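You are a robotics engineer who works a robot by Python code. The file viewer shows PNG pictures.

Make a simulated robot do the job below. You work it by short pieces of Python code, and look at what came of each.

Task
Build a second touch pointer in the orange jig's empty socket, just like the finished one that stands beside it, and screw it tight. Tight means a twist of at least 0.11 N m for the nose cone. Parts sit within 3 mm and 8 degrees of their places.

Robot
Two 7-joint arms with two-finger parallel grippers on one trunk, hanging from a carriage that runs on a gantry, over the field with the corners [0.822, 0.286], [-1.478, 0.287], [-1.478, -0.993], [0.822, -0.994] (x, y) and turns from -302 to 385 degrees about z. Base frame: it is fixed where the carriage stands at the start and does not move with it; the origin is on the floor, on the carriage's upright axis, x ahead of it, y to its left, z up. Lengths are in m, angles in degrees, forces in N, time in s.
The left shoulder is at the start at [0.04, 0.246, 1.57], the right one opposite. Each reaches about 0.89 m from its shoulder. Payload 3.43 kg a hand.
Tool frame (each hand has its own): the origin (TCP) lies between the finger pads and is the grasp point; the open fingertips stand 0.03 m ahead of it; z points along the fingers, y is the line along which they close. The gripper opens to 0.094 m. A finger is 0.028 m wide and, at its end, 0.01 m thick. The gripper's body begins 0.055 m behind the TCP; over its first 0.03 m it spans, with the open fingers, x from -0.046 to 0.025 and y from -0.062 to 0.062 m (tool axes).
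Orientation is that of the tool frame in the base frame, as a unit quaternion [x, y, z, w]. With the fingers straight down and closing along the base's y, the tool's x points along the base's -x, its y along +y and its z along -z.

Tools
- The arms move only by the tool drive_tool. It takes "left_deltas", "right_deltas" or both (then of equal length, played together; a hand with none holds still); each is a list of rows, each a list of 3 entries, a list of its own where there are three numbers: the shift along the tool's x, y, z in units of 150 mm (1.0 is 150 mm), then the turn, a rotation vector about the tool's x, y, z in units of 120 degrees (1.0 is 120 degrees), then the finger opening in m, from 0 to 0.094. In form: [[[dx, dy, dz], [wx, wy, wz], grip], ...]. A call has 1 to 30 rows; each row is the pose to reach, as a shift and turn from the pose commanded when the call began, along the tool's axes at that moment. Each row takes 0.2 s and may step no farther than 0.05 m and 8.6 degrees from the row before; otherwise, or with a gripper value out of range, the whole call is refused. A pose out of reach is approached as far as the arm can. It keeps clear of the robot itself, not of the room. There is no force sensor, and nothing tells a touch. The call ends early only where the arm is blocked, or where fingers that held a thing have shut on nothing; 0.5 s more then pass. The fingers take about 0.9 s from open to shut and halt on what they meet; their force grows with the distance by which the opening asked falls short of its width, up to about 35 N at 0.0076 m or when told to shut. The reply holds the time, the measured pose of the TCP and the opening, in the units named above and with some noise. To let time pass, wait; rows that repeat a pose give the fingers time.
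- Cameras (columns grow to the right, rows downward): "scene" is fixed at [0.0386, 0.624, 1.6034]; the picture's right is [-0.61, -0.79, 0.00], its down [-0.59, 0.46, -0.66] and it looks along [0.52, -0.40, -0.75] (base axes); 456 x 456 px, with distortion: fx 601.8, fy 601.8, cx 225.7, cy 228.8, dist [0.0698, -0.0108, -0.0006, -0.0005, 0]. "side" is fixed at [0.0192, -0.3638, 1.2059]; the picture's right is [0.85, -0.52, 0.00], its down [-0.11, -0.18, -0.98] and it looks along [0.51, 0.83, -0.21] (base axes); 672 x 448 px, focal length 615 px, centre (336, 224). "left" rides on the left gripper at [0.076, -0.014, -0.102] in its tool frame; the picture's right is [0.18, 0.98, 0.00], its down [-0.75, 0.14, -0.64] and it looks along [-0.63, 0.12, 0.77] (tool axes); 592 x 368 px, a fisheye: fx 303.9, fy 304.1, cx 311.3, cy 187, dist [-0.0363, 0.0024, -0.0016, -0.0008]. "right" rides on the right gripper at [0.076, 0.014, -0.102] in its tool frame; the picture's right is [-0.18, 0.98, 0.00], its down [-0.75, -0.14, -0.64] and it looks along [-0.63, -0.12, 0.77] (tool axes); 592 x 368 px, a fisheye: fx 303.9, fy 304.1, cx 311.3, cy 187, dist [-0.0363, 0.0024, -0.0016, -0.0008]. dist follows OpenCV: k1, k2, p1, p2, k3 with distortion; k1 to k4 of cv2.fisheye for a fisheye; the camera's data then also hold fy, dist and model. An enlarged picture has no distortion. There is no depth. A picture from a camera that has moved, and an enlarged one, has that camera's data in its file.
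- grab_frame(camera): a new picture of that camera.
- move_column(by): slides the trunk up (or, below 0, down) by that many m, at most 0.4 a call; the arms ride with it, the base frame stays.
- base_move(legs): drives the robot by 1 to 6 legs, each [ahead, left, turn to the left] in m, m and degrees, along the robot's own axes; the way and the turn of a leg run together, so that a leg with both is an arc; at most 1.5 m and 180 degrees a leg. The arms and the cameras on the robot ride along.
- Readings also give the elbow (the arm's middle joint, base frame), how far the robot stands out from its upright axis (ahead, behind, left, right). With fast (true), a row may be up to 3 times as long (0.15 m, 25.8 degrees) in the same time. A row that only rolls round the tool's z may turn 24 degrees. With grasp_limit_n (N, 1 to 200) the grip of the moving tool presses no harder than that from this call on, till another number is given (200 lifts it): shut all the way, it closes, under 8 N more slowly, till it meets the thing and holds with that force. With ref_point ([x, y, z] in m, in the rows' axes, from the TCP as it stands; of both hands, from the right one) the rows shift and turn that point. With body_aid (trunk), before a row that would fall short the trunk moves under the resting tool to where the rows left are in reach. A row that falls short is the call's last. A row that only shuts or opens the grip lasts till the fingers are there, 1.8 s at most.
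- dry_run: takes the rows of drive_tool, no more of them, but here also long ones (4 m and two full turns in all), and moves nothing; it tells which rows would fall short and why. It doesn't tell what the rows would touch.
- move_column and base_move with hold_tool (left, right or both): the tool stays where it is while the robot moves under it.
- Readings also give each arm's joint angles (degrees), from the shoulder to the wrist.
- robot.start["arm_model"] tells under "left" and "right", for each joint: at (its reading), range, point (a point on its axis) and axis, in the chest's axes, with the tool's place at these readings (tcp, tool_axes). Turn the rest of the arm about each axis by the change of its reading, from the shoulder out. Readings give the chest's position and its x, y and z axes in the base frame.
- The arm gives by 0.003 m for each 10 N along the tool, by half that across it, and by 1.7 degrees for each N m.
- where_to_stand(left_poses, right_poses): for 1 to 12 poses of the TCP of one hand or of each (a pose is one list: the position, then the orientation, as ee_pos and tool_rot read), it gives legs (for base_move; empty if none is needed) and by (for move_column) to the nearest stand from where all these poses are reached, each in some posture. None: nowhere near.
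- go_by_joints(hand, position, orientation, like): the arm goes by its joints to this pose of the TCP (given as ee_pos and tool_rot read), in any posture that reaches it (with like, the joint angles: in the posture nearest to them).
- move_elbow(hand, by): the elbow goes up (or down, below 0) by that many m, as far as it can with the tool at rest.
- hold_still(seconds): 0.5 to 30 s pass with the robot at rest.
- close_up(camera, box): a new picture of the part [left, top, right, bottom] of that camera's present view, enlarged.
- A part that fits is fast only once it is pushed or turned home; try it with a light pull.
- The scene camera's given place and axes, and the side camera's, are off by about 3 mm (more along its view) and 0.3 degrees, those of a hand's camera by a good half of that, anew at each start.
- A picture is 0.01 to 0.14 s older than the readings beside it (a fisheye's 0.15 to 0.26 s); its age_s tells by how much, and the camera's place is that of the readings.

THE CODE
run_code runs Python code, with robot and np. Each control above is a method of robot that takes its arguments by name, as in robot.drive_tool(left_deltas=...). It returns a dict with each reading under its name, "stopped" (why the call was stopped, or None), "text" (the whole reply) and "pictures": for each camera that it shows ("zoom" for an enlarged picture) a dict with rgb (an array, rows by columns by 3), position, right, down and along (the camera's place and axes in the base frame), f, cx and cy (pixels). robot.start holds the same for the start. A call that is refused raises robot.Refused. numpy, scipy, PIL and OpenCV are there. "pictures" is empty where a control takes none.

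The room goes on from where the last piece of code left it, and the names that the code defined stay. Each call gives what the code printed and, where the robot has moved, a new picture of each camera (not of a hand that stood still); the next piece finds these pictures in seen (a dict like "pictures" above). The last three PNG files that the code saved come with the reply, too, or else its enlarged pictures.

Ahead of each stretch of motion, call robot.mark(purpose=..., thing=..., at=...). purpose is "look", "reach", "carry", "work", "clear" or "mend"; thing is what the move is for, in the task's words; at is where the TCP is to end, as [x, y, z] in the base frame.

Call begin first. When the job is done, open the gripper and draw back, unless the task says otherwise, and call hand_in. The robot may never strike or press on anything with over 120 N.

Request:
begin()

```text
The code runs in /workdir/runs/start0.
clock: 0.0
left_ee_pos: [0.245, 0.307, 1.1118]
left_tool_rot: [0.0, 1.0, 0.0, 0.0]
left_width: 0.0939
left_joint angles: [-31.0, -1.6, 8.1, 131.9, 14.2, -101.3, -21.7]
left_elbow: [-0.1106, 0.2422, 1.2616]
right_ee_pos: [0.4625, 0.0251, 1.1617]
right_tool_rot: [0.001, 1.0, -0.001, 0.0]
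right_width: 0.0941
right_joint angles: [18.9, -9.8, -34.0, 88.0, 8.4, -109.2, 27.3]
right_elbow: [0.1719, -0.1712, 1.2637]
trunk travel left (down, up): [-0.723, 0.058]
robot x, y, heading: [0.0012, 0.0006, -0.2]
stands out: [0.515, 0.176, 0.368, 0.312]
chest position: [-0.0006, -0.0003, 1.5684]
chest axes: [[1.0, 0.0, 0.0], [0.0, 1.0, 0.0], [0.0, 0.0, 1.0]]
at 0 s; pictures: scene, right, left, side
```

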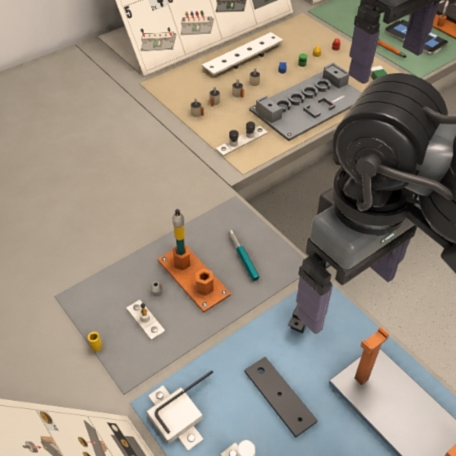

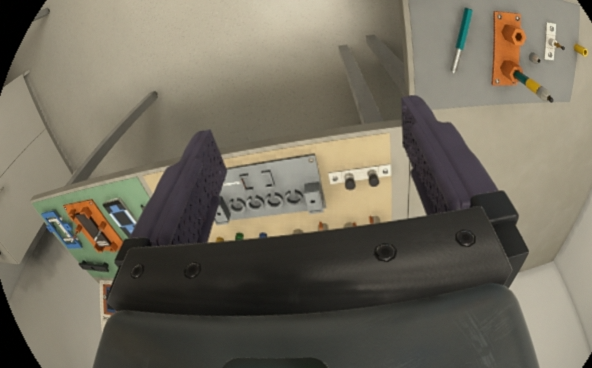

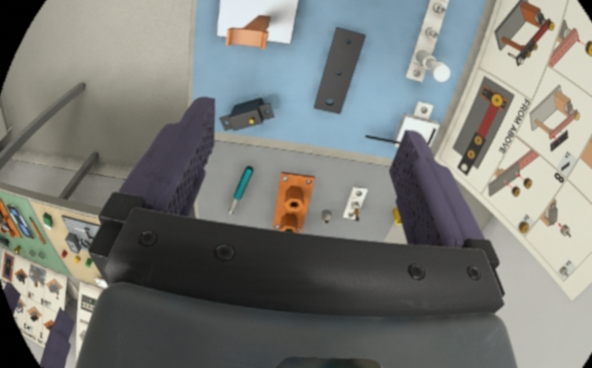

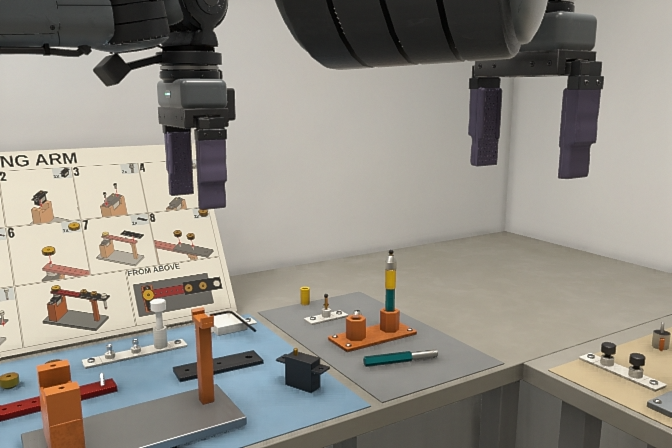

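```python
from PIL import Image
import cv2, json
print(robot.start.keys())
print(robot.start['arm_model'])
def save(p,name):
    Image.fromarray(p['rgb']).save(name)
z1=robot.close_up(camera='side',box=[290,235,450,385])['pictures']['zoom']
z2=robot.close_up(camera='scene',box=[75,195,275,365])['pictures']['zoom']
z3=robot.close_up(camera='right',box=[440,0,592,115])['pictures']['zoom']
for z,n in ((z1,'a'),(z2,'b'),(z3,'c')):
    print({k:(v if k!='rgb' else v.shape) for k,v in z.items()})
    save(z,n+'.png')
for k,p in robot.start['pictures'].items():
    print(k,{k:(v if k!='rgb' else v.shape) for k,v in p.items()})
```

```text
dict_keys(['stopped', 'text', 'clock', 'left_ee_pos', 'left_tool_rot', 'left_width', 'left_joint angles', 'left_elbow', 'right_ee_pos', 'right_tool_rot', 'right_width', 'right_joint angles', 'right_elbow', 'trunk travel left (down, up)', 'robot x, y, heading', 'stands out', 'chest position', 'chest axes', 'pictures', 'arm_model'])
{'left': {'at': [-31.02, -1.63, 8.06, 131.95, 14.19, -101.34, -21.68], 'range': [[-66.0, 170.0], [-23.0, 147.0], [-147.0, 147.0], [2.0, 144.0], [-84.0, 84.0], [-115.0, 115.0], [-172.0, 172.0]], 'point': [[0.04, 0.1732, 0.0], [0.04, 0.2462, 0.0], [-0.0124, 0.2433, -0.0871], [-0.1081, 0.2409, -0.3063], [0.1733, 0.2781, -0.283], [0.2445, 0.3064, -0.2676], [0.2445, 0.3064, -0.3226]], 'axis': [[0.0, -1.0, 0.0], [0.857, 0.0, -0.5153], [0.5151, 0.0284, 0.8567], [0.1347, -0.9897, -0.0482], [-0.1827, -0.0726, 0.9805], [0.3693, -0.9293, 0.0], [0.0, 0.0, 1.0]], 'slides': [False, False, False, False, False, False, False], 'tcp': [0.2445, 0.3064, -0.4576], 'tool_axes': [[-1.0, 0.0001, 0.0], [0.0001, 1.0, 0.0], [0.0, 0.0, -1.0]]}, 'right': {'at': [18.88, -9.79, -34.05, 87.96, 8.38, -109.15, 27.25], 'range': [[-66.0, 170.0], [-23.0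, 147.0], [-147.0, 147.0], [2.0, 144.0], [-84.0, 84.0], [-115.0, 115.0], [-172.0, 172.0]], 'point': [[0.04, -0.1732, 0.0], [0.04, -0.2462, 0.0], [0.0724, -0.2289, -0.0948], [0.1716, -0.1713, -0.3047], [0.397, -0.0088, -0.2423], [0.4626, 0.025, -0.2167], [0.4626, 0.025, -0.2717]], 'axis': [[0.0, -1.0, 0.0], [-0.9462, 0.0, -0.3235], [0.3188, 0.1701, -0.9324], [0.5754, -0.8165, 0.0478], [0.2918, 0.1503, -0.9446], [0.4578, -0.889, 0.0], [0.0002, 0.0001, -1.0]], 'slides': [False, False, False, False, False, False, False], 'tcp': [0.4626, 0.025, -0.4067], 'tool_axes': [[-1.0, 0.0001, -0.0002], [0.0001, 1.0, 0.0001], [0.0002, 0.0001, -1.0]]}}
{'position': array([ 0.0192, -0.3638,  1.2059]), 'right': array([ 0.8513, -0.5247,  0.    ]), 'down': array([-0.1114, -0.1808, -0.9772]), 'along': array([ 0.5127,  0.8319, -0.2123]), 'f': 1838.1, 'cx': 234.5, 'cy': -32.9, 'age_s': 0.108, 'rgb': (448, 672, 3)}
{'position': array([0.0386, 0.624 , 1.6034]), 'right': array([-0.6105, -0.792 ,  0.    ]), 'down': array([-0.5935,  0.4575, -0.6621]), 'along': array([ 0.5244, -0.4042, -0.7494]), 'f': 1377.4, 'cx': 343.0, 'cy': 111.3, 'age_s': 0.093, 'rgb': (456, 456, 3)}
{'position': array([0.3862, 0.0394, 1.2642]), 'right': array([ 1.847e-01,  9.828e-01, -3.000e-04]), 'down': array([ 0.7535, -0.1414,  0.642 ]), 'along': array([ 0.6309, -0.1188, -0.7667]), 'f': 314.1, 'cx': -81.9, 'cy': 673.5, 'age_s': 0.197, 'rgb': (592, 592, 3)}
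scene {'position': array([0.0386, 0.624 , 1.6034]), 'right': array([-0.6105, -0.792 ,  0.    ]), 'down': array([-0.5935,  0.4575, -0.6621]), 'along': array([ 0.5244, -0.4042, -0.7494]), 'f': 601.8, 'cx': 225.7, 'cy': 228.8, 'fy': 601.8, 'dist': array([ 0.0698, -0.0108, -0.0006, -0.0005,  0.    ]), 'model': 'radial', 'age_s': 0.093, 'rgb': (456, 456, 3)}
right {'position': array([0.3862, 0.0394, 1.2642]), 'right': array([ 1.847e-01,  9.828e-01, -3.000e-04]), 'down': array([ 0.7535, -0.1414,  0.642 ]), 'along': array([ 0.6309, -0.1188, -0.7667]), 'f': 303.9, 'cx': 311.3, 'cy': 187.0, 'fy': 304.1, 'dist': array([-0.0363,  0.0024, -0.0016, -0.0008]), 'model': 'fisheye', 'age_s': 0.197, 'rgb': (368, 592, 3)}
left {'position': array([0.1672, 0.2924, 1.2145]), 'right': array([-1.836e-01,  9.830e-01, -2.000e-04]), 'down': array([0.7537, 0.141 , 0.6419]), 'along': array([ 0.631 ,  0.1178, -0.7668]), 'f': 303.9, 'cx': 311.3, 'cy': 187.0, 'fy': 304.1, 'dist': array([-0.0363,  0.0024, -0.0016, -0.0008]), 'model': 'fisheye', 'age_s': 0.209, 'rgb': (368, 592, 3)}
side {'position': array([ 0.0192, -0.3638,  1.2059]), 'right': array([ 0.8513, -0.5247,  0.    ]), 'down': array([-0.1114, -0.1808, -0.9772]), 'along': array([ 0.5127,  0.8319, -0.2123]), 'f': 615.4, 'cx': 336.0, 'cy': 224.0, 'age_s': 0.108, 'rgb': (448, 672, 3)}
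at 0 s; pictures: a.png, b.png, c.png
```

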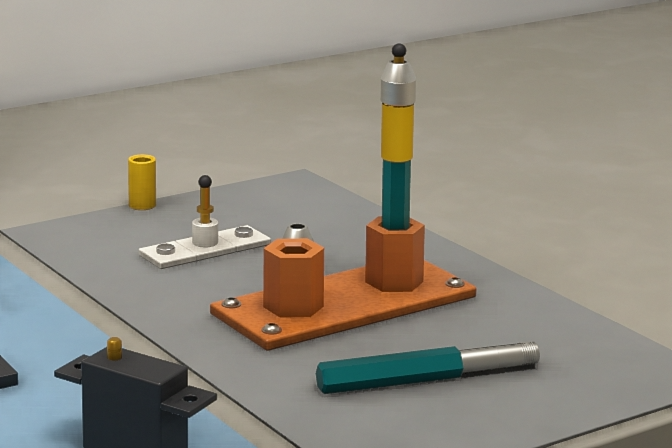

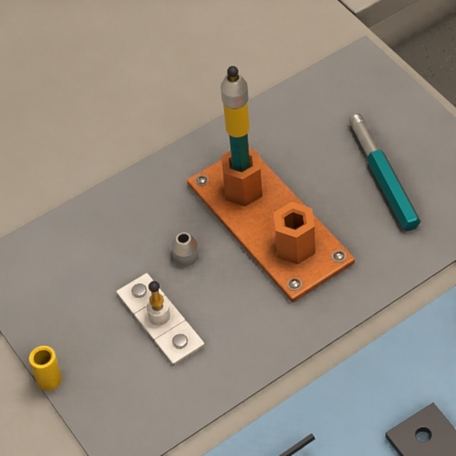

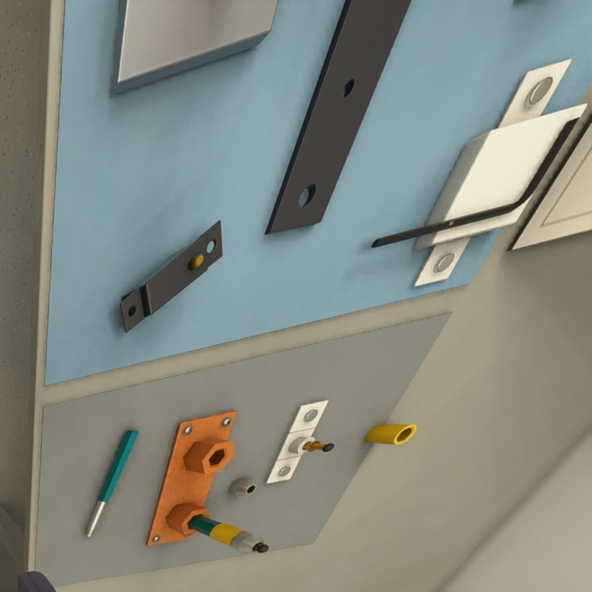

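```python
Z={}
def zoom(cam,box,name=None):
    z=robot.close_up(camera=cam,box=list(box))['pictures']['zoom']
    if name:
        Z[name]=z; save(z,name+'.png')
    return z
zoom('side',[355,245,445,305],'s1')
zoom('side',[295,280,385,340],'s2')
zoom('side',[355,325,445,385],'s3')
for n in ('s1','s2','s3'): print(n,Z[n]['f'],Z[n]['cx'],Z[n]['cy'])
```

```text
s1 4595.2 -141.9 -156.8
s2 4595.2 306.1 -418.1
s3 4595.2 -141.9 -754.1
at 0 s; pictures: s1.png, s2.png, s3.png
```

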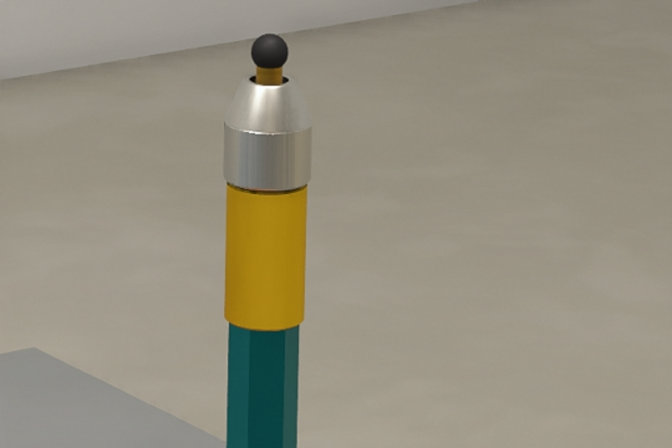

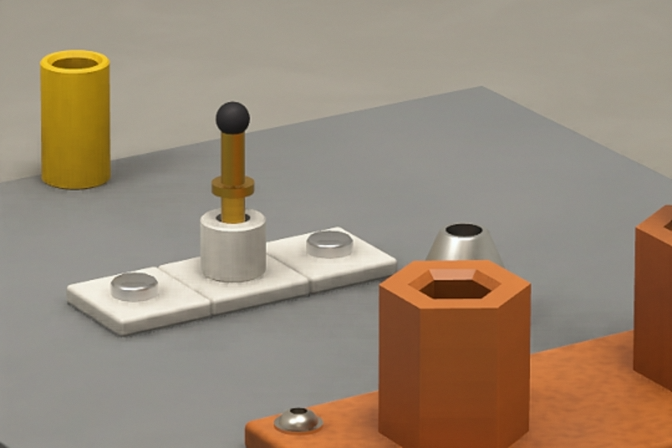

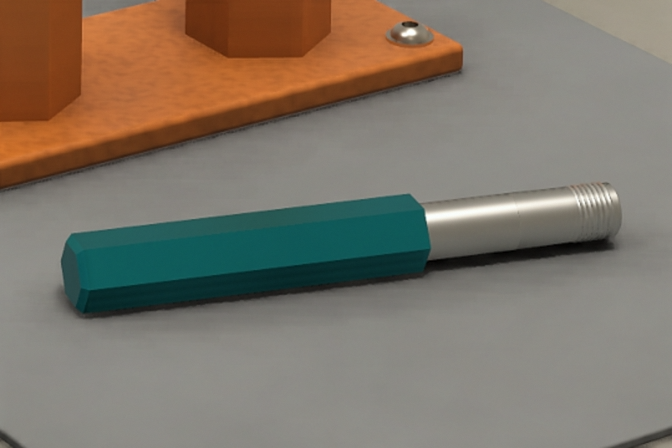

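```python
zoom('scene',[145,200,220,275],'c1')
zoom('scene',[120,270,195,345],'c2')
zoom('scene',[190,220,270,300],'c3')
for n in ('c1','c2','c3'): print(n,Z[n]['f'],Z[n]['cx'],Z[n]['cy'])
```

```text
c1 3656.7 489.9 175.1
c2 3668.6 642.6 -250.7
c3 3433.7 203.3 49.9
at 0 s; pictures: c1.png, c2.png, c3.png
```

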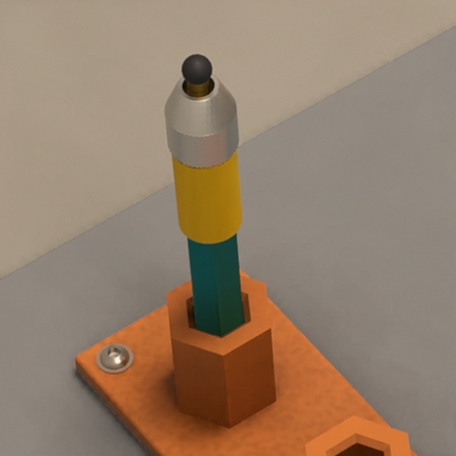

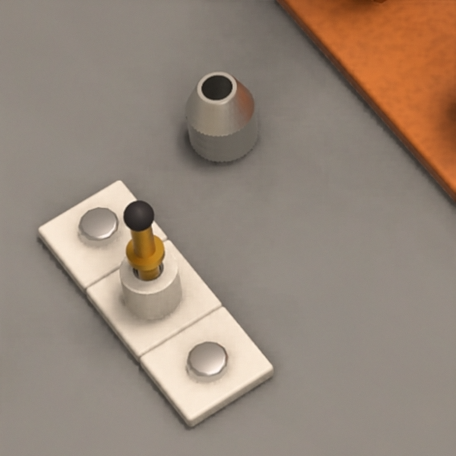

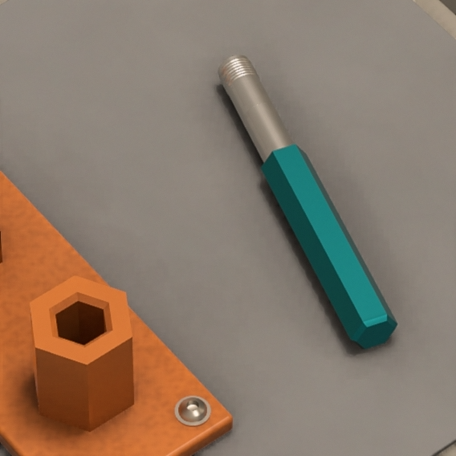

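```python
from scipy.spatial.transform import Rotation as Rot
from scipy.optimize import least_squares
np.set_printoptions(precision=4,suppress=True,linewidth=160)
def camR(p):
    M=np.array([p['right'],p['down'],p['along']],float).T
    u,s,vt=np.linalg.svd(M); return u@vt
def ray(p,u,v):
    fy=p.get('fy',p['f'])
    if 'model' in p:
        K=np.array([[p['f'],0,p['cx']],[0,fy,p['cy']],[0,0,1.]])
        pt=np.array([[[u,v]]],float)
        if p['model']=='fisheye': x,y=cv2.fisheye.undistortPoints(pt,K,np.array(p['dist'],float))[0,0]
        else: x,y=cv2.undistortPoints(pt,K,np.array(p['dist'],float))[0,0]
    else:
        x,y=(u-p['cx'])/p['f'],(v-p['cy'])/fy
    d=camR(p)@np.array([x,y,1.]); return np.array(p['position'],float),d/np.linalg.norm(d)
def proj(p,X):
    X=np.atleast_2d(np.array(X,float)); c=(X-p['position'])@camR(p)
    fy=p.get('fy',p['f'])
    if 'model' in p:
        K=np.array([[p['f'],0,p['cx']],[0,fy,p['cy']],[0,0,1.]])
        if p['model']=='fisheye': o=cv2.fisheye.projectPoints(c[None],np.zeros(3),np.zeros(3),K,np.array(p['dist'],float))[0][0]
        else: o=cv2.projectPoints(c,np.zeros(3),np.zeros(3),K,np.array(p['dist'],float))[0][:,0]
    else: o=np.c_[c[:,0]/c[:,2]*p['f']+p['cx'],c[:,1]/c[:,2]*fy+p['cy']]
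    return o[0] if len(o)==1 else o
def tri(obs):
    A=np.zeros((3,3));b=np.zeros(3);rs=[]
    for p,u,v in obs:
        o,d=ray(p,u,v);M=np.eye(3)-np.outer(d,d);A+=M;b+=M@o;rs.append((o,M))
    X=np.linalg.solve(A,b)
    return X,np.array([np.linalg.norm(M@(X-o)) for o,M in rs])
def onz(p,u,v,z):
    o,d=ray(p,u,v);return o+d*(z-o[2])/d[2]
print('ball fin',tri([(Z['s1'],269.5,51),(Z['c1'],197,69)]))
print('ball new',tri([(Z['s2'],232.5,118),(Z['c2'],138.5,215)]))
print('cone top',tri([(Z['s2'],463.5,230),(Z['c2'],217,86.5)]))
print('socket top',tri([(Z['s2'],455,284.5),(Z['c3'],81,319)]))
print('barrel hex end',tri([(Z['s3'],70,275),(Z['c3'],375,332)]))
print('stand screw',tri([(Z['s2'],134.5,282),(Z['c2'],207,357)]),tri([(Z['s2'],329.5,239),(Z['c2'],98,222)]))
zoom('left',[215,150,415,240],'l1')
zoom('right',[440,0,592,115],'r1')
zoom('scene',[65,310,140,385],'c4')
```

```text
ball fin (array([0.5387, 0.3238, 0.9806]), array([0.0029, 0.0029]))
ball new (array([0.4889, 0.4232, 0.8938]), array([0.003, 0.003]))
cone top (array([0.5204, 0.3827, 0.8759]), array([0.0032, 0.0032]))
socket top (array([0.4789, 0.3234, 0.8916]), array([0.0031, 0.0031]))
barrel hex end (array([0.4452, 0.2511, 0.8619]), array([0.0037, 0.0037]))
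stand screw (array([0.4652, 0.423 , 0.8623]), array([0.0031, 0.0031])) (array([0.513 , 0.4231, 0.8625]), array([0.0031, 0.0031]))
at 0 s; pictures: l1.png, r1.png, c4.png
```

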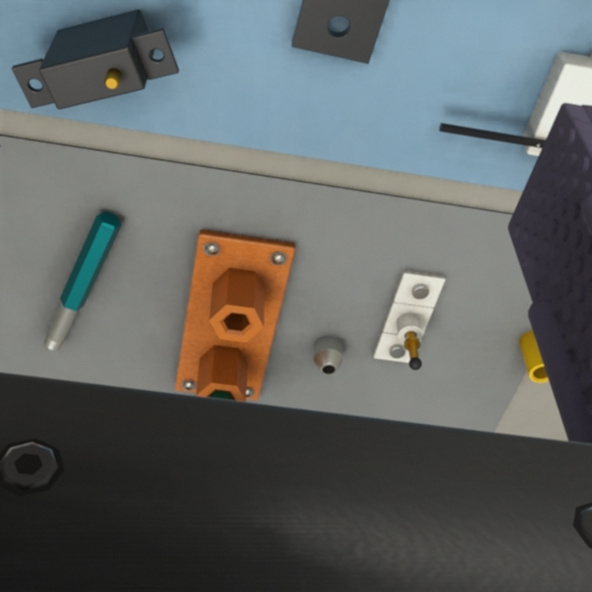

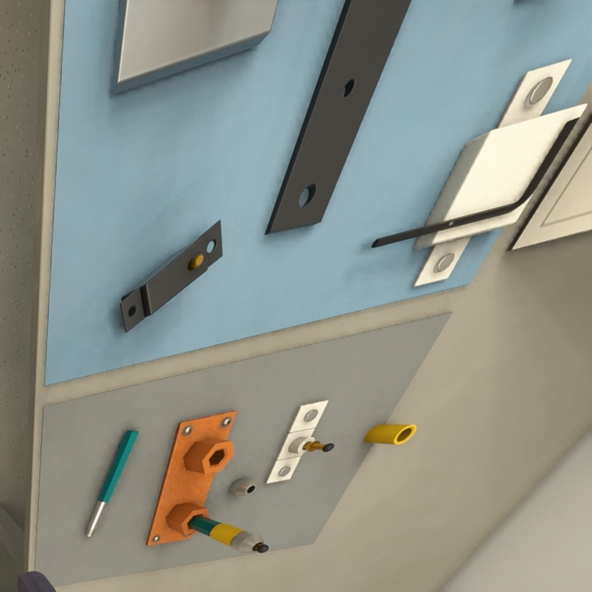

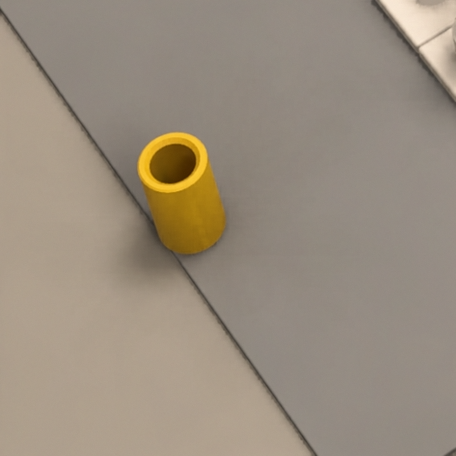

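```python
zoom('left',[262,168,332,236],'l2')
zoom('left',[312,175,378,235],'l3')
zoom('left',[210,160,272,220],'l4')
for n in ('l2','l3','l4'): print(n,Z[n]['f'],Z[n]['cx'],Z[n]['cy'],Z[n]['position'],Z[n]['along'])
```

```text
l2 2208.4 402.4 183.8 [0.1672 0.2924 1.2145] [ 0.631   0.1178 -0.7668]
l3 2208.4 44.2 161.1 [0.1672 0.2924 1.2145] [ 0.631   0.1178 -0.7668]
l4 2208.4 825.2 272.6 [0.1672 0.2924 1.2145] [ 0.631   0.1178 -0.7668]
at 0 s; pictures: l2.png, l3.png, l4.png
```

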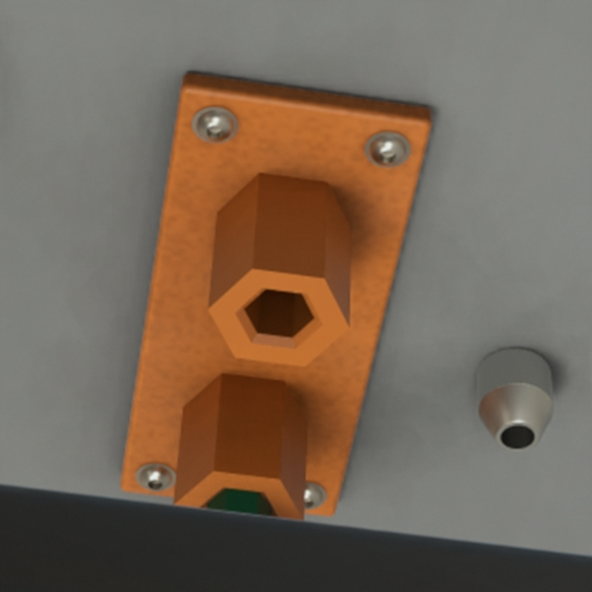

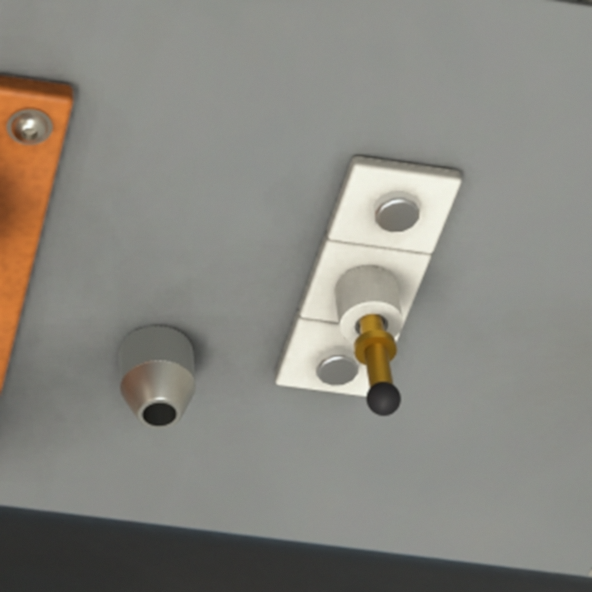

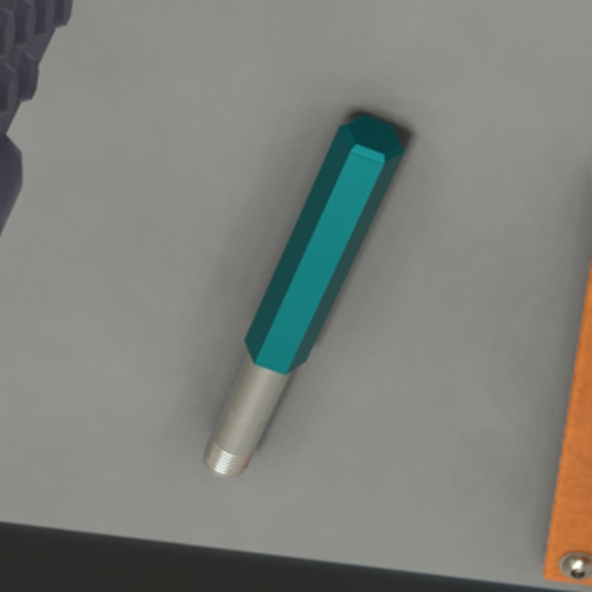

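```python
zoom('right',[488,5,540,60],'r2')
zoom('right',[520,18,592,68],'r3')
zoom('right',[488,55,558,108],'r4')
for n in ('r2','r3','r4'): print(n,Z[n]['f'],Z[n]['cx'],Z[n]['cy'],Z[n]['position'],Z[n]['along'])
```

```text
r2 1219.0 -885.7 1201.5 [0.3862 0.0394 1.2642] [ 0.6309 -0.1188 -0.7667]
r3 364.2 -189.3 780.9 [0.3862 0.0394 1.2642] [ 0.6309 -0.1188 -0.7667]
r4 1079.9 -744.2 819.3 [0.3862 0.0394 1.2642] [ 0.6309 -0.1188 -0.7667]
at 0 s; pictures: r2.png, r3.png, r4.png
```

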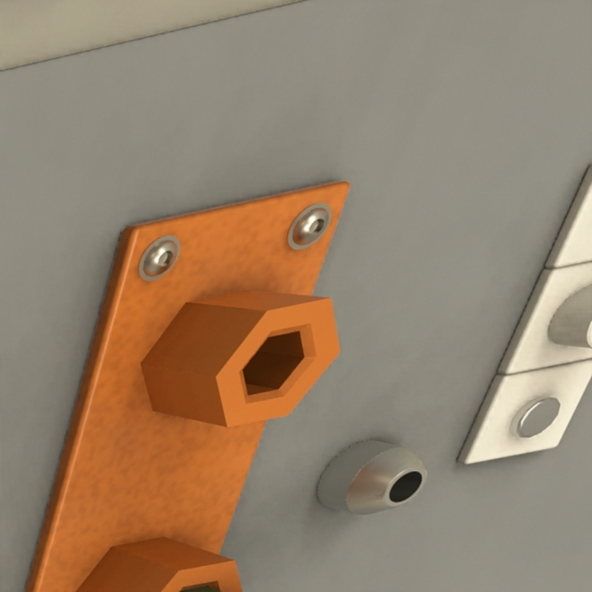

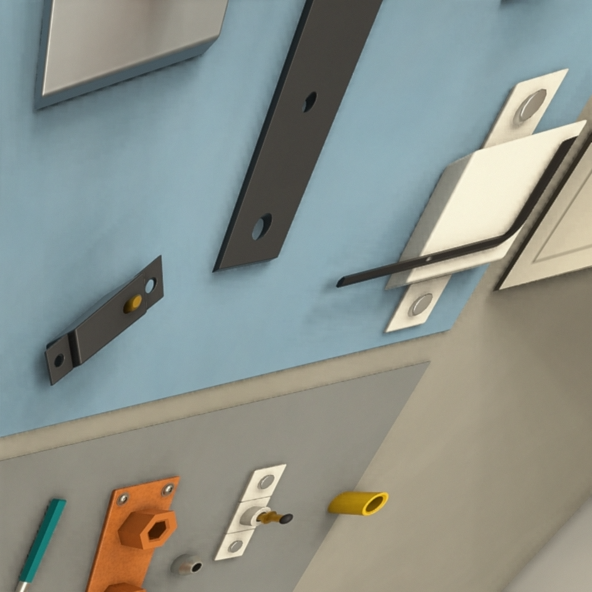

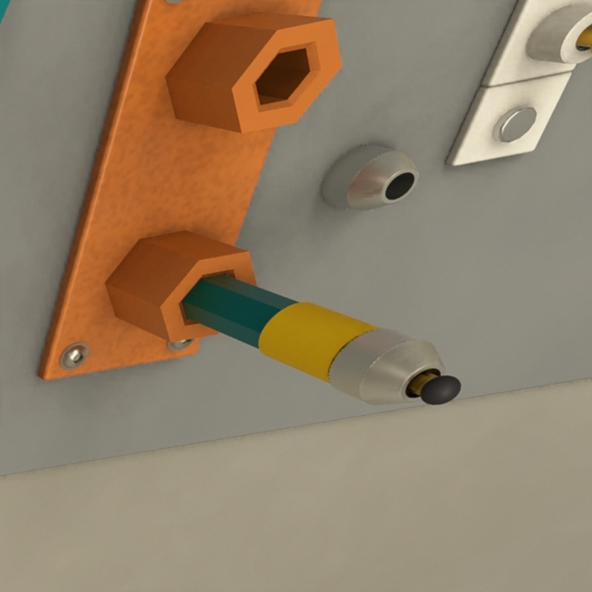

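```python
zoom('side',[322,298,422,360],'s4')
zoom('scene',[153,238,235,320],'c5')
zoom('right',[440,3,490,78],'r5')
for n in ('s4','c5','r5'): print(n,Z[n]['f'],Z[n]['cx'],Z[n]['cy'],Z[n]['position'],Z[n]['along'])
```

```text
s4 4135.7 94.1 -481.6 [ 0.0192 -0.3638  1.2059] [ 0.5127  0.8319 -0.2123]
c5 3348.6 404.0 -50.9 [0.0386 0.624  1.6034] [ 0.5244 -0.4042 -0.7494]
r5 1349.3 -582.0 1139.8 [0.3862 0.0394 1.2642] [ 0.6309 -0.1188 -0.7667]
at 0 s; pictures: s4.png, c5.png, r5.png
```

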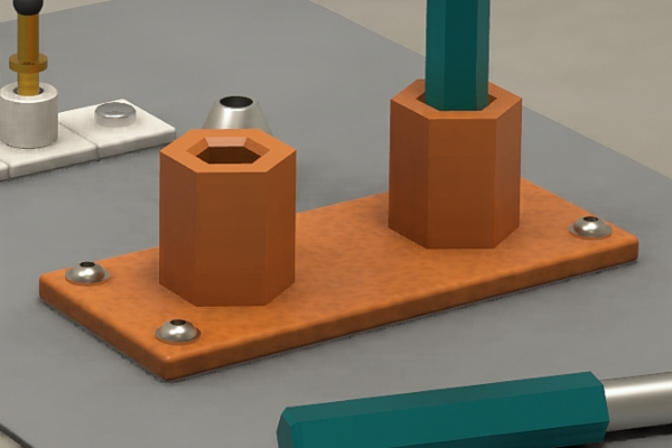

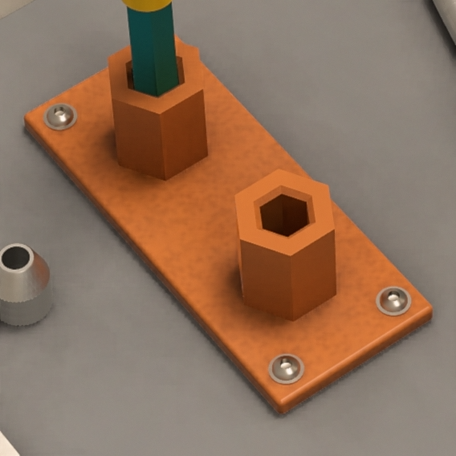

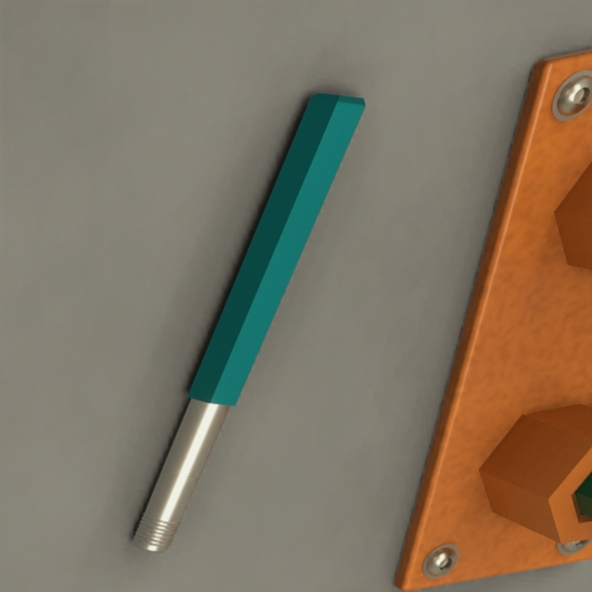

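```python
OBS={
'ballF':[('s1',269.5,51),('c1',197,69),('r4',440.5,389.5)],
'ballN':[('s2',232.5,118),('c2',138.5,215),('l3',383.5,399),('r3',286,518.5)],
'cone':[('s2',463.5,230),('c2',217,86.5),('l2',517.5,436),('r2',406,486.5)],
'h_mm':[('l2',255,269),('s4',193,171),('c5',335,227),('r2',266,310)],
'h_mp':[('l2',324,277.5),('s4',160,149),('c5',291,256),('r2',331,297)],
'h_0p':[('l2',350,324),('s4',196,128),('c5',241,242),('r2',340,350)],
'h_pp':[('l2',306,366),('s4',263,130),('c5',235,198),('r2',290,414)],
'h_pm':[('l2',235,358),('s4',295,151),('c5',279,168),('r2',227,428)],
'h_0m':[('l2',209,310),('s4',261,173),('c5',329,183),('r2',217,376)],
'j1':[('l2',213,128),('s4',178,323),('c5',394,298),('r2',165,258)],
'j2':[('l2',388,153),('s4',87,264),('c5',286,366),('r2',316,226)],
'j3':[('l2',155,483),('s4',591,219),('r4',77,357)],
'w1':[('s2',134.5,282),('c2',207,357),('l3',398,215),('r3',267,481.5)],
'w2':[('s2',329.5,239),('c2',98,222),('l3',338,370),('r2',540,416)],
'sleeve':[('s2',75,61),('c4',173,162),('r3',375.5,504)],
}
CN={'s':'side','c':'scene','l':'left','r':'right'}
def adj(p,c):
    q=dict(p);R=camR(p)
    q['position']=np.array(p['position'])+R@c[:3]
    R2=R@Rot.from_rotvec(c[3:]).as_matrix()
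    q['right'],q['down'],q['along']=R2.T
    return q
names=list(OBS)
X0=np.array([tri([(Z[n],u,v) for n,u,v in OBS[k]])[0] for k in names])
sig={'s':[.003,.003,.005]+[np.radians(.3)]*3,'c':[.003,.003,.005]+[np.radians(.3)]*3,'l':[.0018,.0018,.003]+[np.radians(.19)]*3,'r':[.0018,.0018,.003]+[np.radians(.19)]*3}
def res(x):
    C={k:x[6*i:6*i+6] for i,k in enumerate('sclr')};X=x[24:].reshape(-1,3);r=[]
    for k in 'sclr': r+=list(C[k]/np.array(sig[k]))
    A={n:adj(Z[n],C[n[0]]) for n in set(o[0] for k in names for o in OBS[k])}
    for k,P in zip(names,X):
        for n,u,v in OBS[k]: r+=list((proj(A[n],P)-[u,v])/1.0)
    hz=np.array([X[names.index(k)][2] for k in names if k[0]=='h']); r+=list((hz-hz.mean())/1e-4)
    hz=np.array([X[names.index(k)][2] for k in names if k[0]=='j']); r+=list((hz-hz.mean())/1e-4)
    return np.array(r)
s=least_squares(res,np.r_[np.zeros(24),X0.ravel()],x_scale=1e-3)
CAL={k:s.x[6*i:6*i+6] for i,k in enumerate('sclr')}
for k in CAL: print(k,CAL[k][:3]*1000,np.degrees(CAL[k][3:]))
PT=dict(zip(names,s.x[24:].reshape(-1,3)))
cov=np.linalg.inv(s.jac.T@s.jac)
for i,k in enumerate(names): print(k,PT[k],np.sqrt(np.diag(cov))[24+3*i:27+3*i])
print(np.sqrt(np.mean(s.fun[24:]**2)),np.abs(s.fun[24:]).max())
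print(np.mean([PT[k] for k in names if k[0]=='h'],0))
```

```text
s [-0.3138  0.2162 -1.484 ] [-0.0015 -0.0801 -0.0692]
c [0.3466 1.5068 0.7699] [-0.3585  0.0979 -0.0966]
l [-0.4019  0.1292  1.2724] [-0.1366  0.0796  0.1854]
r [ 0.3393  0.494  -1.5229] [ 0.0374 -0.0109 -0.0555]
ballF [0.5351 0.3249 0.9784] [0.0022 0.0016 0.0022]
ballN [0.4852 0.4243 0.8919] [0.0022 0.0019 0.0026]
cone [0.5167 0.3839 0.8737] [0.0023 0.0019 0.0027]
h_mm [0.4626 0.3177 0.8896] [0.002  0.0016 0.0026]
h_mp [0.4627 0.3319 0.8896] [0.0021 0.0017 0.0026]
h_0p [0.4751 0.339  0.8895] [0.0021 0.0017 0.0026]
h_pp [0.4879 0.3321 0.8895] [0.0021 0.0017 0.0026]
h_pm [0.4878 0.3174 0.8896] [0.0021 0.0016 0.0026]
h_0m [0.475  0.3104 0.8896] [0.0021 0.0016 0.0026]
j1 [0.451  0.3066 0.8624] [0.002  0.0016 0.0027]
j2 [0.4511 0.3427 0.8624] [0.002  0.0017 0.0027]
j3 [0.559  0.3066 0.8625] [0.0024 0.0017 0.0027]
w1 [0.4614 0.4243 0.8603] [0.0021 0.002  0.0028]
w2 [0.5091 0.4243 0.8605] [0.0023 0.002  0.0028]
sleeve [0.4897 0.5018 0.8817] [0.0023 0.0022 0.0028]
1.174227118841038 5.049298087822194
[0.4752 0.3248 0.8896]
at 0 s; pictures: none, as the robot has not moved
```

```python
def A(n): return adj(Z[n],CAL[n[0]])
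def onaxis(p,u,v,xy):
    o,d=ray(p,u,v);t=np.dot(np.array(xy)-o[:2],d[:2])/np.dot(d[:2],d[:2]);P=o+t*d
    n=np.array([d[1],-d[0]]);n/=np.linalg.norm(n)
    return round(P[2],4),round(float(np.dot(P[:2]-xy,n)),4)
F=PT['ballF'][:2]
p=A('s1')
for nm,u,v in [('ball L',251,51),('ball R',288.5,51),('shaft L',257,75),('shaft R',283,75),('cone top L',245,81),('cone top R',293,81),('cone sh L',224,124),('cone sh R',311.5,125),('cone bot L',223.5,178),('cone bot R',310,180),('sleeve top L',226.5,183),('sleeve top R',307,185),('sleeve bot L',224.5,319),('sleeve bot R',304,320),('hexL',228,380),('hexR',298,380)]:
    print(nm,onaxis(p,u,v,F))
p=A('s2');N=PT['ballN'][:2]
for nm,u,v in [('ball L',215,118),('ball R',250,118),('shaft L',221,155),('shaft R',245,155),('collar topL',211.5,184),('collar topR',255,184),('collar botL',211.5,192),('low L',222,210),('low R',245,210),('stand topL',201,218),('stand topR',265.5,218),('holeL',216,218),('holeR',251,218),('stand botL',202,271)]:
    print('tip',nm,onaxis(p,u,v,N))
S=PT['sleeve'][:2]
for nm,u,v in [('topL',40,62),('topR',109,61),('botL',42,180),('botR',111,179)]:
    print('sleeve',nm,onaxis(p,u,v,S))
p=A('c4')
for nm,u,v in [('inL',149.5,163),('inR',196,163),('outL',138,163),('outR',208.5,163)]:
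    print('sleeve',nm,onz(p,u,v,PT['sleeve'][2])-PT['sleeve'])
p=A('l2');C=PT['cone'][:2]
for nm,u,v in [('holeL',500,436),('holeR',535,436),('shL',478.5,408),('shR',553,408),('botL',477,376),('botR',552,376)]:
    print('cone',nm,onaxis(p,u,v,C))
# barrel top face corners
b={}
b['e_m']=tri([(A('l4'),349,152),(A('c3'),388,316),(A('s3'),84,248),(A('r5'),336,104)])
b['e_p']=tri([(A('l4'),384,163),(A('c3'),361,321),(A('s3'),72,233),(A('r5'),364,106)])
b['s_m']=tri([(A('l4'),256,363),(A('c3'),297,144),(A('s3'),424,207),(A('r5'),210,403)])
b['s_p']=tri([(A('l4'),288,374),(A('c3'),272,151),(A('s3'),411,194),(A('r5'),236,405)])
for k in b: print(k,b[k])
e=(b['e_m'][0]+b['e_p'][0])/2; sh=(b['s_m'][0]+b['s_p'][0])/2
print(e,sh,np.linalg.norm(sh-e),np.degrees(np.arctan2(*(sh-e)[1::-1])))
print('end',tri([(A('l4'),226,460),(A('c3'),234,68),(A('s3'),612,209),(A('r5'),150,545)]))
print('hexend',tri([(A('l4'),371,134),(A('c3'),375,335),(A('s3'),70,275)]))
# mat corner etc
print('plate corner',tri([(A('s4'),165,381),(A('c5'),432,320),(A('l2'),187,71)]))
p=A('l2')
for u,v in [(262,279),(311,285),(327,317),(297,347),(251,342),(233,308)]: print(onz(p,u,v,.8896)-[.4752,.3248,0])
for u,v in [(254,333),(294,337),(315,317),(243,310)]: print('in',onz(p,u,v,.8876)-[.4752,.3248,0])
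```

```text
ball L (np.float64(0.9784), -0.0035)
ball R (np.float64(0.9786), 0.0037)
shaft L (np.float64(0.9737), -0.0023)
shaft R (np.float64(0.9738), 0.0027)
cone top L (np.float64(0.9724), -0.0046)
cone top R (np.float64(0.9726), 0.0047)
cone sh L (np.float64(0.9637), -0.0085)
cone sh R (np.float64(0.9639), 0.0084)
cone bot L (np.float64(0.9528), -0.0084)
cone bot R (np.float64(0.9529), 0.0084)
sleeve top L (np.float64(0.9518), -0.0078)
sleeve top R (np.float64(0.9518), 0.0078)
sleeve bot L (np.float64(0.9241), -0.0077)
sleeve bot R (np.float64(0.9244), 0.0078)
hexL (np.float64(0.9116), -0.0067)
hexR (np.float64(0.9121), 0.0069)
tip ball L (np.float64(0.8918), -0.0038)
tip ball R (np.float64(0.8918), 0.0035)
tip shaft L (np.float64(0.8837), -0.0026)
tip shaft R (np.float64(0.8836), 0.0024)
tip collar topL (np.float64(0.8773), -0.0046)
tip collar topR (np.float64(0.8772), 0.0045)
tip collar botL (np.float64(0.8755), -0.0046)
tip low L (np.float64(0.8715), -0.0024)
tip low R (np.float64(0.8715), 0.0024)
tip stand topL (np.float64(0.8698), -0.0069)
tip stand topR (np.float64(0.8697), 0.0067)
tip holeL (np.float64(0.8697), -0.0037)
tip holeR (np.float64(0.8697), 0.0037)
tip stand botL (np.float64(0.858), -0.0067)
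sleeve topL (np.float64(0.8817), -0.0078)
sleeve topR (np.float64(0.8817), 0.0077)
sleeve botL (np.float64(0.8538), -0.0077)
sleeve botR (np.float64(0.8537), 0.0079)
sleeve inL [0.0028 0.0043 0.    ]
sleeve inR [-0.0036 -0.0039  0.    ]
sleeve outL [0.0044 0.0064 0.    ]
sleeve outR [-0.0053 -0.0062  0.    ]
cone holeL (np.float64(0.8734), 0.004)
cone holeR (np.float64(0.874), -0.0038)
cone shL (np.float64(0.8646), 0.0085)
cone shR (np.float64(0.8658), -0.0082)
cone botL (np.float64(0.8544), 0.0086)
cone botR (np.float64(0.8557), -0.0086)
e_m (array([0.4416, 0.2488, 0.8656]), array([0.0004, 0.0005, 0.0001, 0.0002]))
e_p (array([0.4438, 0.2556, 0.8654]), array([0.    , 0.0005, 0.0001, 0.0004]))
s_m (array([0.5025, 0.2314, 0.8656]), array([0.0004, 0.0003, 0.0003, 0.0002]))
s_p (array([0.5047, 0.2382, 0.8652]), array([0.0003, 0.0002, 0.0003, 0.0003]))
[0.4427 0.2522 0.8655] [0.5036 0.2348 0.8654] 0.06334322183686734 -15.947444161082549
end (array([0.5398, 0.2243, 0.8591]), array([0.0003, 0.0004, 0.0006, 0.0002]))
hexend (array([0.4415, 0.2524, 0.8594]), array([0.0004, 0.0003, 0.0004]))
plate corner (array([0.4436, 0.2996, 0.8541]), array([0.    , 0.    , 0.0001]))
[-0.0099 -0.005   0.8896]
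[-0.01    0.0048  0.8896]
[-0.0019  0.0094  0.8896]
[0.0075 0.0047 0.8896]
[ 0.0078 -0.0048  0.8896]
[-0.001  -0.0096  0.8896]
in [ 0.0071 -0.0043  0.8876]
in [0.0068 0.0039 0.8876]
in [0.0004 0.0072 0.8876]
in [ 0.0011 -0.0074  0.8876]
at 0 s; pictures: none, as the robot has not moved
```

```python
zoom('side',[130,110,280,220],'s5')
zoom('side',[450,70,630,190],'s6')
zoom('left',[100,60,520,260],'l5')
def Rtool(yaw,tilt=0):
    # yaw about base z; tilt>0: fingers point forward (along heading)
    return Rot.from_euler('z',yaw,degrees=True)*Rot.from_euler('y',-tilt,degrees=True)*Rot.from_quat([0,1,0,0])
print(Rtool(-16,-45).as_matrix(),Rtool(0,45).as_matrix())
def P7(p,R): return [float(x) for x in p]+[float(x) for x in R.as_quat()]
poses=[P7([0.505,0.235,0.885],Rtool(-16,-45)),P7([0.505,0.235,0.96],Rtool(-16,-45)),P7([0.46,0.325,0.93],Rtool(0,45)),P7([0.46,0.325,0.99],Rtool(0,45)),
P7([0.49,0.502,0.89],Rtool(0)),P7([0.475,0.325,0.96],Rtool(0)),P7([0.475,0.325,1.05],Rtool(0)),P7([0.517,0.384,0.885],Rtool(0))]
r=robot.where_to_stand(left_poses=poses);print(r['text'])
r=robot.where_to_stand(left_poses=poses[2:]);print(r['text'])
r=robot.where_to_stand(right_poses=poses);print(r['text'])
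```

```text
[[-0.6797  0.2756 -0.6797]
 [ 0.1949  0.9613  0.1949]
 [ 0.7071  0.     -0.7071]] [[-0.7071  0.      0.7071]
 [ 0.      1.      0.    ]
 [-0.7071  0.     -0.7071]]
legs: [[0.15, 0.0, 0.0]]
by: -0.2
legs: []
by: -0.3
legs: [[0.075, 0.2832, 0.0], [0.0, 0.0, 15.0]]
by: -0.3
at 0 s; pictures: scene, side, s5.png, s6.png, l5.png
```

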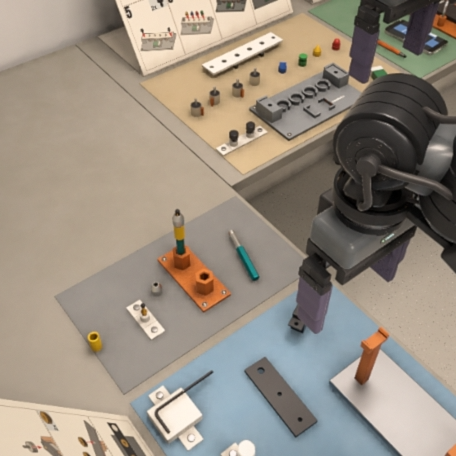

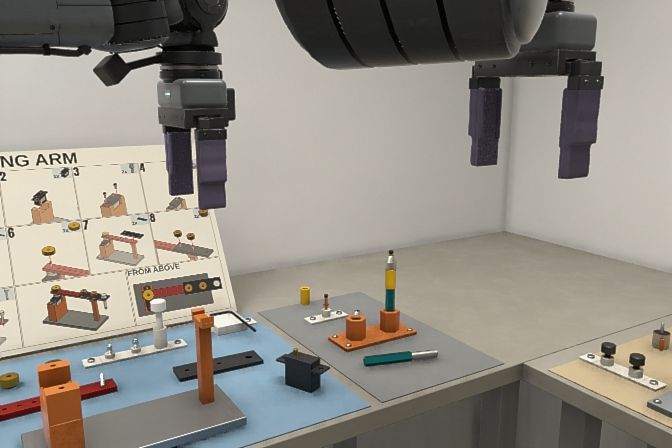

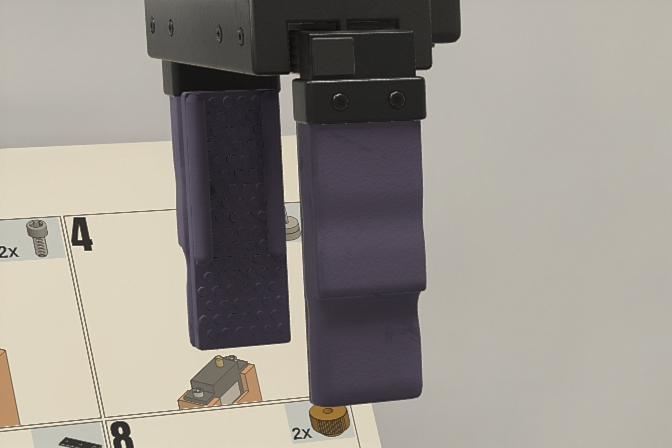

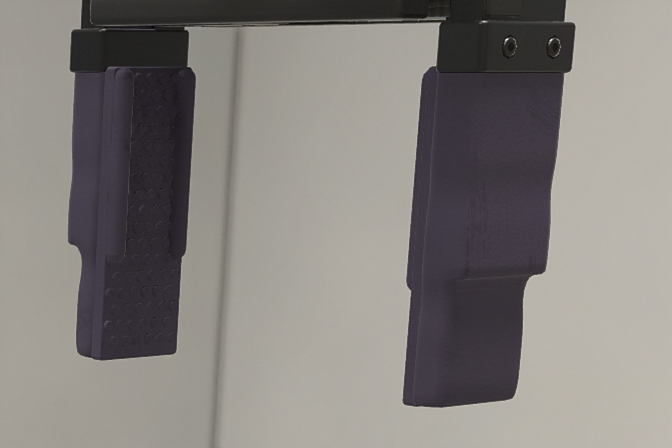

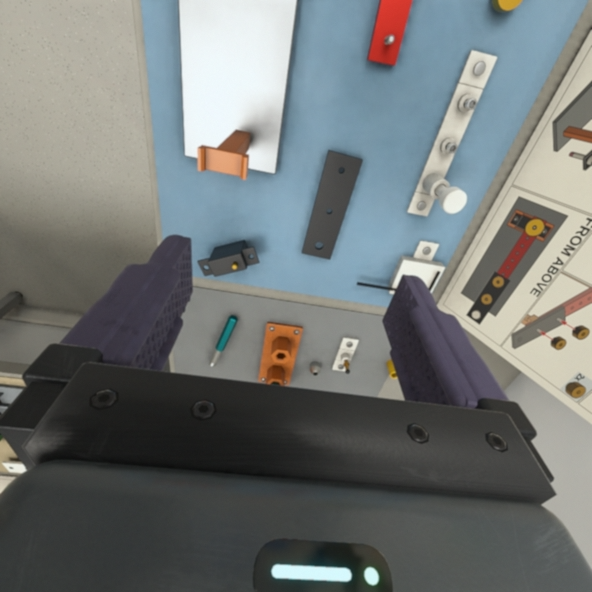

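```python
st=robot.start
def pose(r,h='left'): return np.array(r[h+'_ee_pos'],float),Rot.from_quat(r[h+'_tool_rot'])
pl,Rl=pose(st);pr,Rr=pose(st,'right')
print(pl,Rl.as_quat(),st['left_tool_rot'])
for nm,(p_,R_),n in (('L',(pl,Rl),'s5'),('R',(pr,Rr),'s6'),('L',(pl,Rl),'l5')):
    for sy in (-1,1):
        for sx in (-1,1):
            print(nm,n,sx,sy,proj(A(n),p_+R_.apply([sx*.014,sy*.047,.03])),proj(A(n),p_+R_.apply([sx*.014,sy*.057,.03])))
P0=st['pictures']
sc=adj(P0['scene'],CAL['c']);sd=adj(P0['side'],CAL['s']);lf=adj(P0['left'],CAL['l'])
print('post top',tri([(sc,376,338),(sd,203,313),(lf,247,38)]))
print('servo pin',tri([(sd,296,350),(A('l5'),234,268)]))
print('white knob',tri([(sd,159,301),(A('l5'),454,200),(sc,246,447)]))
print('allen tip',tri([(sd,254,330),(A('l5'),358,284),(sc,212,372)]))
print('board corner bottom',onz(sc,128,416,.853),onz(sd,236,311,.853))
print('board top',tri([(sd,197,143),(lf,573,297)]))
zoom('left',[170,80,240,150],'l6');zoom('left',[375,115,445,185],'l7');zoom('scene',[280,235,415,345],'c6')
```

```text
[0.245  0.307  1.1118] [0. 1. 0. 0.] [0.0, 1.0, 0.0, 0.0]
L s5 -1 -1 [413.4626 394.7622] [427.5495 400.7605]
L s5 1 -1 [312.2713 405.0599] [325.3682 411.3235]
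L s5 -1 1 [296.3716 344.9037] [285.3409 340.2067]
L s5 1 1 [203.6874 353.13  ] [193.4837 348.2501]
R s6 -1 -1 [479.3462 402.1445] [516.384  407.2408]
R s6 1 -1 [398.8544 410.9891] [435.6143 416.371 ]
R s6 -1 1 [180.3687 361.0059] [152.9951 357.2394]
R s6 1 1 [103.2821 367.7153] [ 76.3231 363.7683]
L l5 -1 -1 [198.6581 294.1958] [177.4864 291.0092]
L l5 1 -1 [197.5677 239.6306] [173.6204 235.5468]
L l5 -1 1 [382.7522 321.9049] [400.8789 324.6332]
L l5 1 1 [403.7766 274.7957] [423.887  278.2251]
post top (array([0.2261, 0.2501, 0.9695]), array([0.0008, 0.0004, 0.0011]))
servo pin (array([0.3427, 0.2541, 0.8986]), array([0.0011, 0.0011]))
white knob (array([0.2307, 0.443 , 0.9242]), array([0.0001, 0.0018, 0.0017]))
allen tip (array([0.3528, 0.4023, 0.8709]), array([0.0009, 0.0009, 0.0001]))
board corner bottom [0.3771 0.5195 0.853 ] [0.378  0.5331 0.853 ]
board top (array([0.3689, 0.6634, 1.1163]), array([0.0016, 0.0016]))
at 0 s; pictures: l6.png, l7.png, c6.png
```

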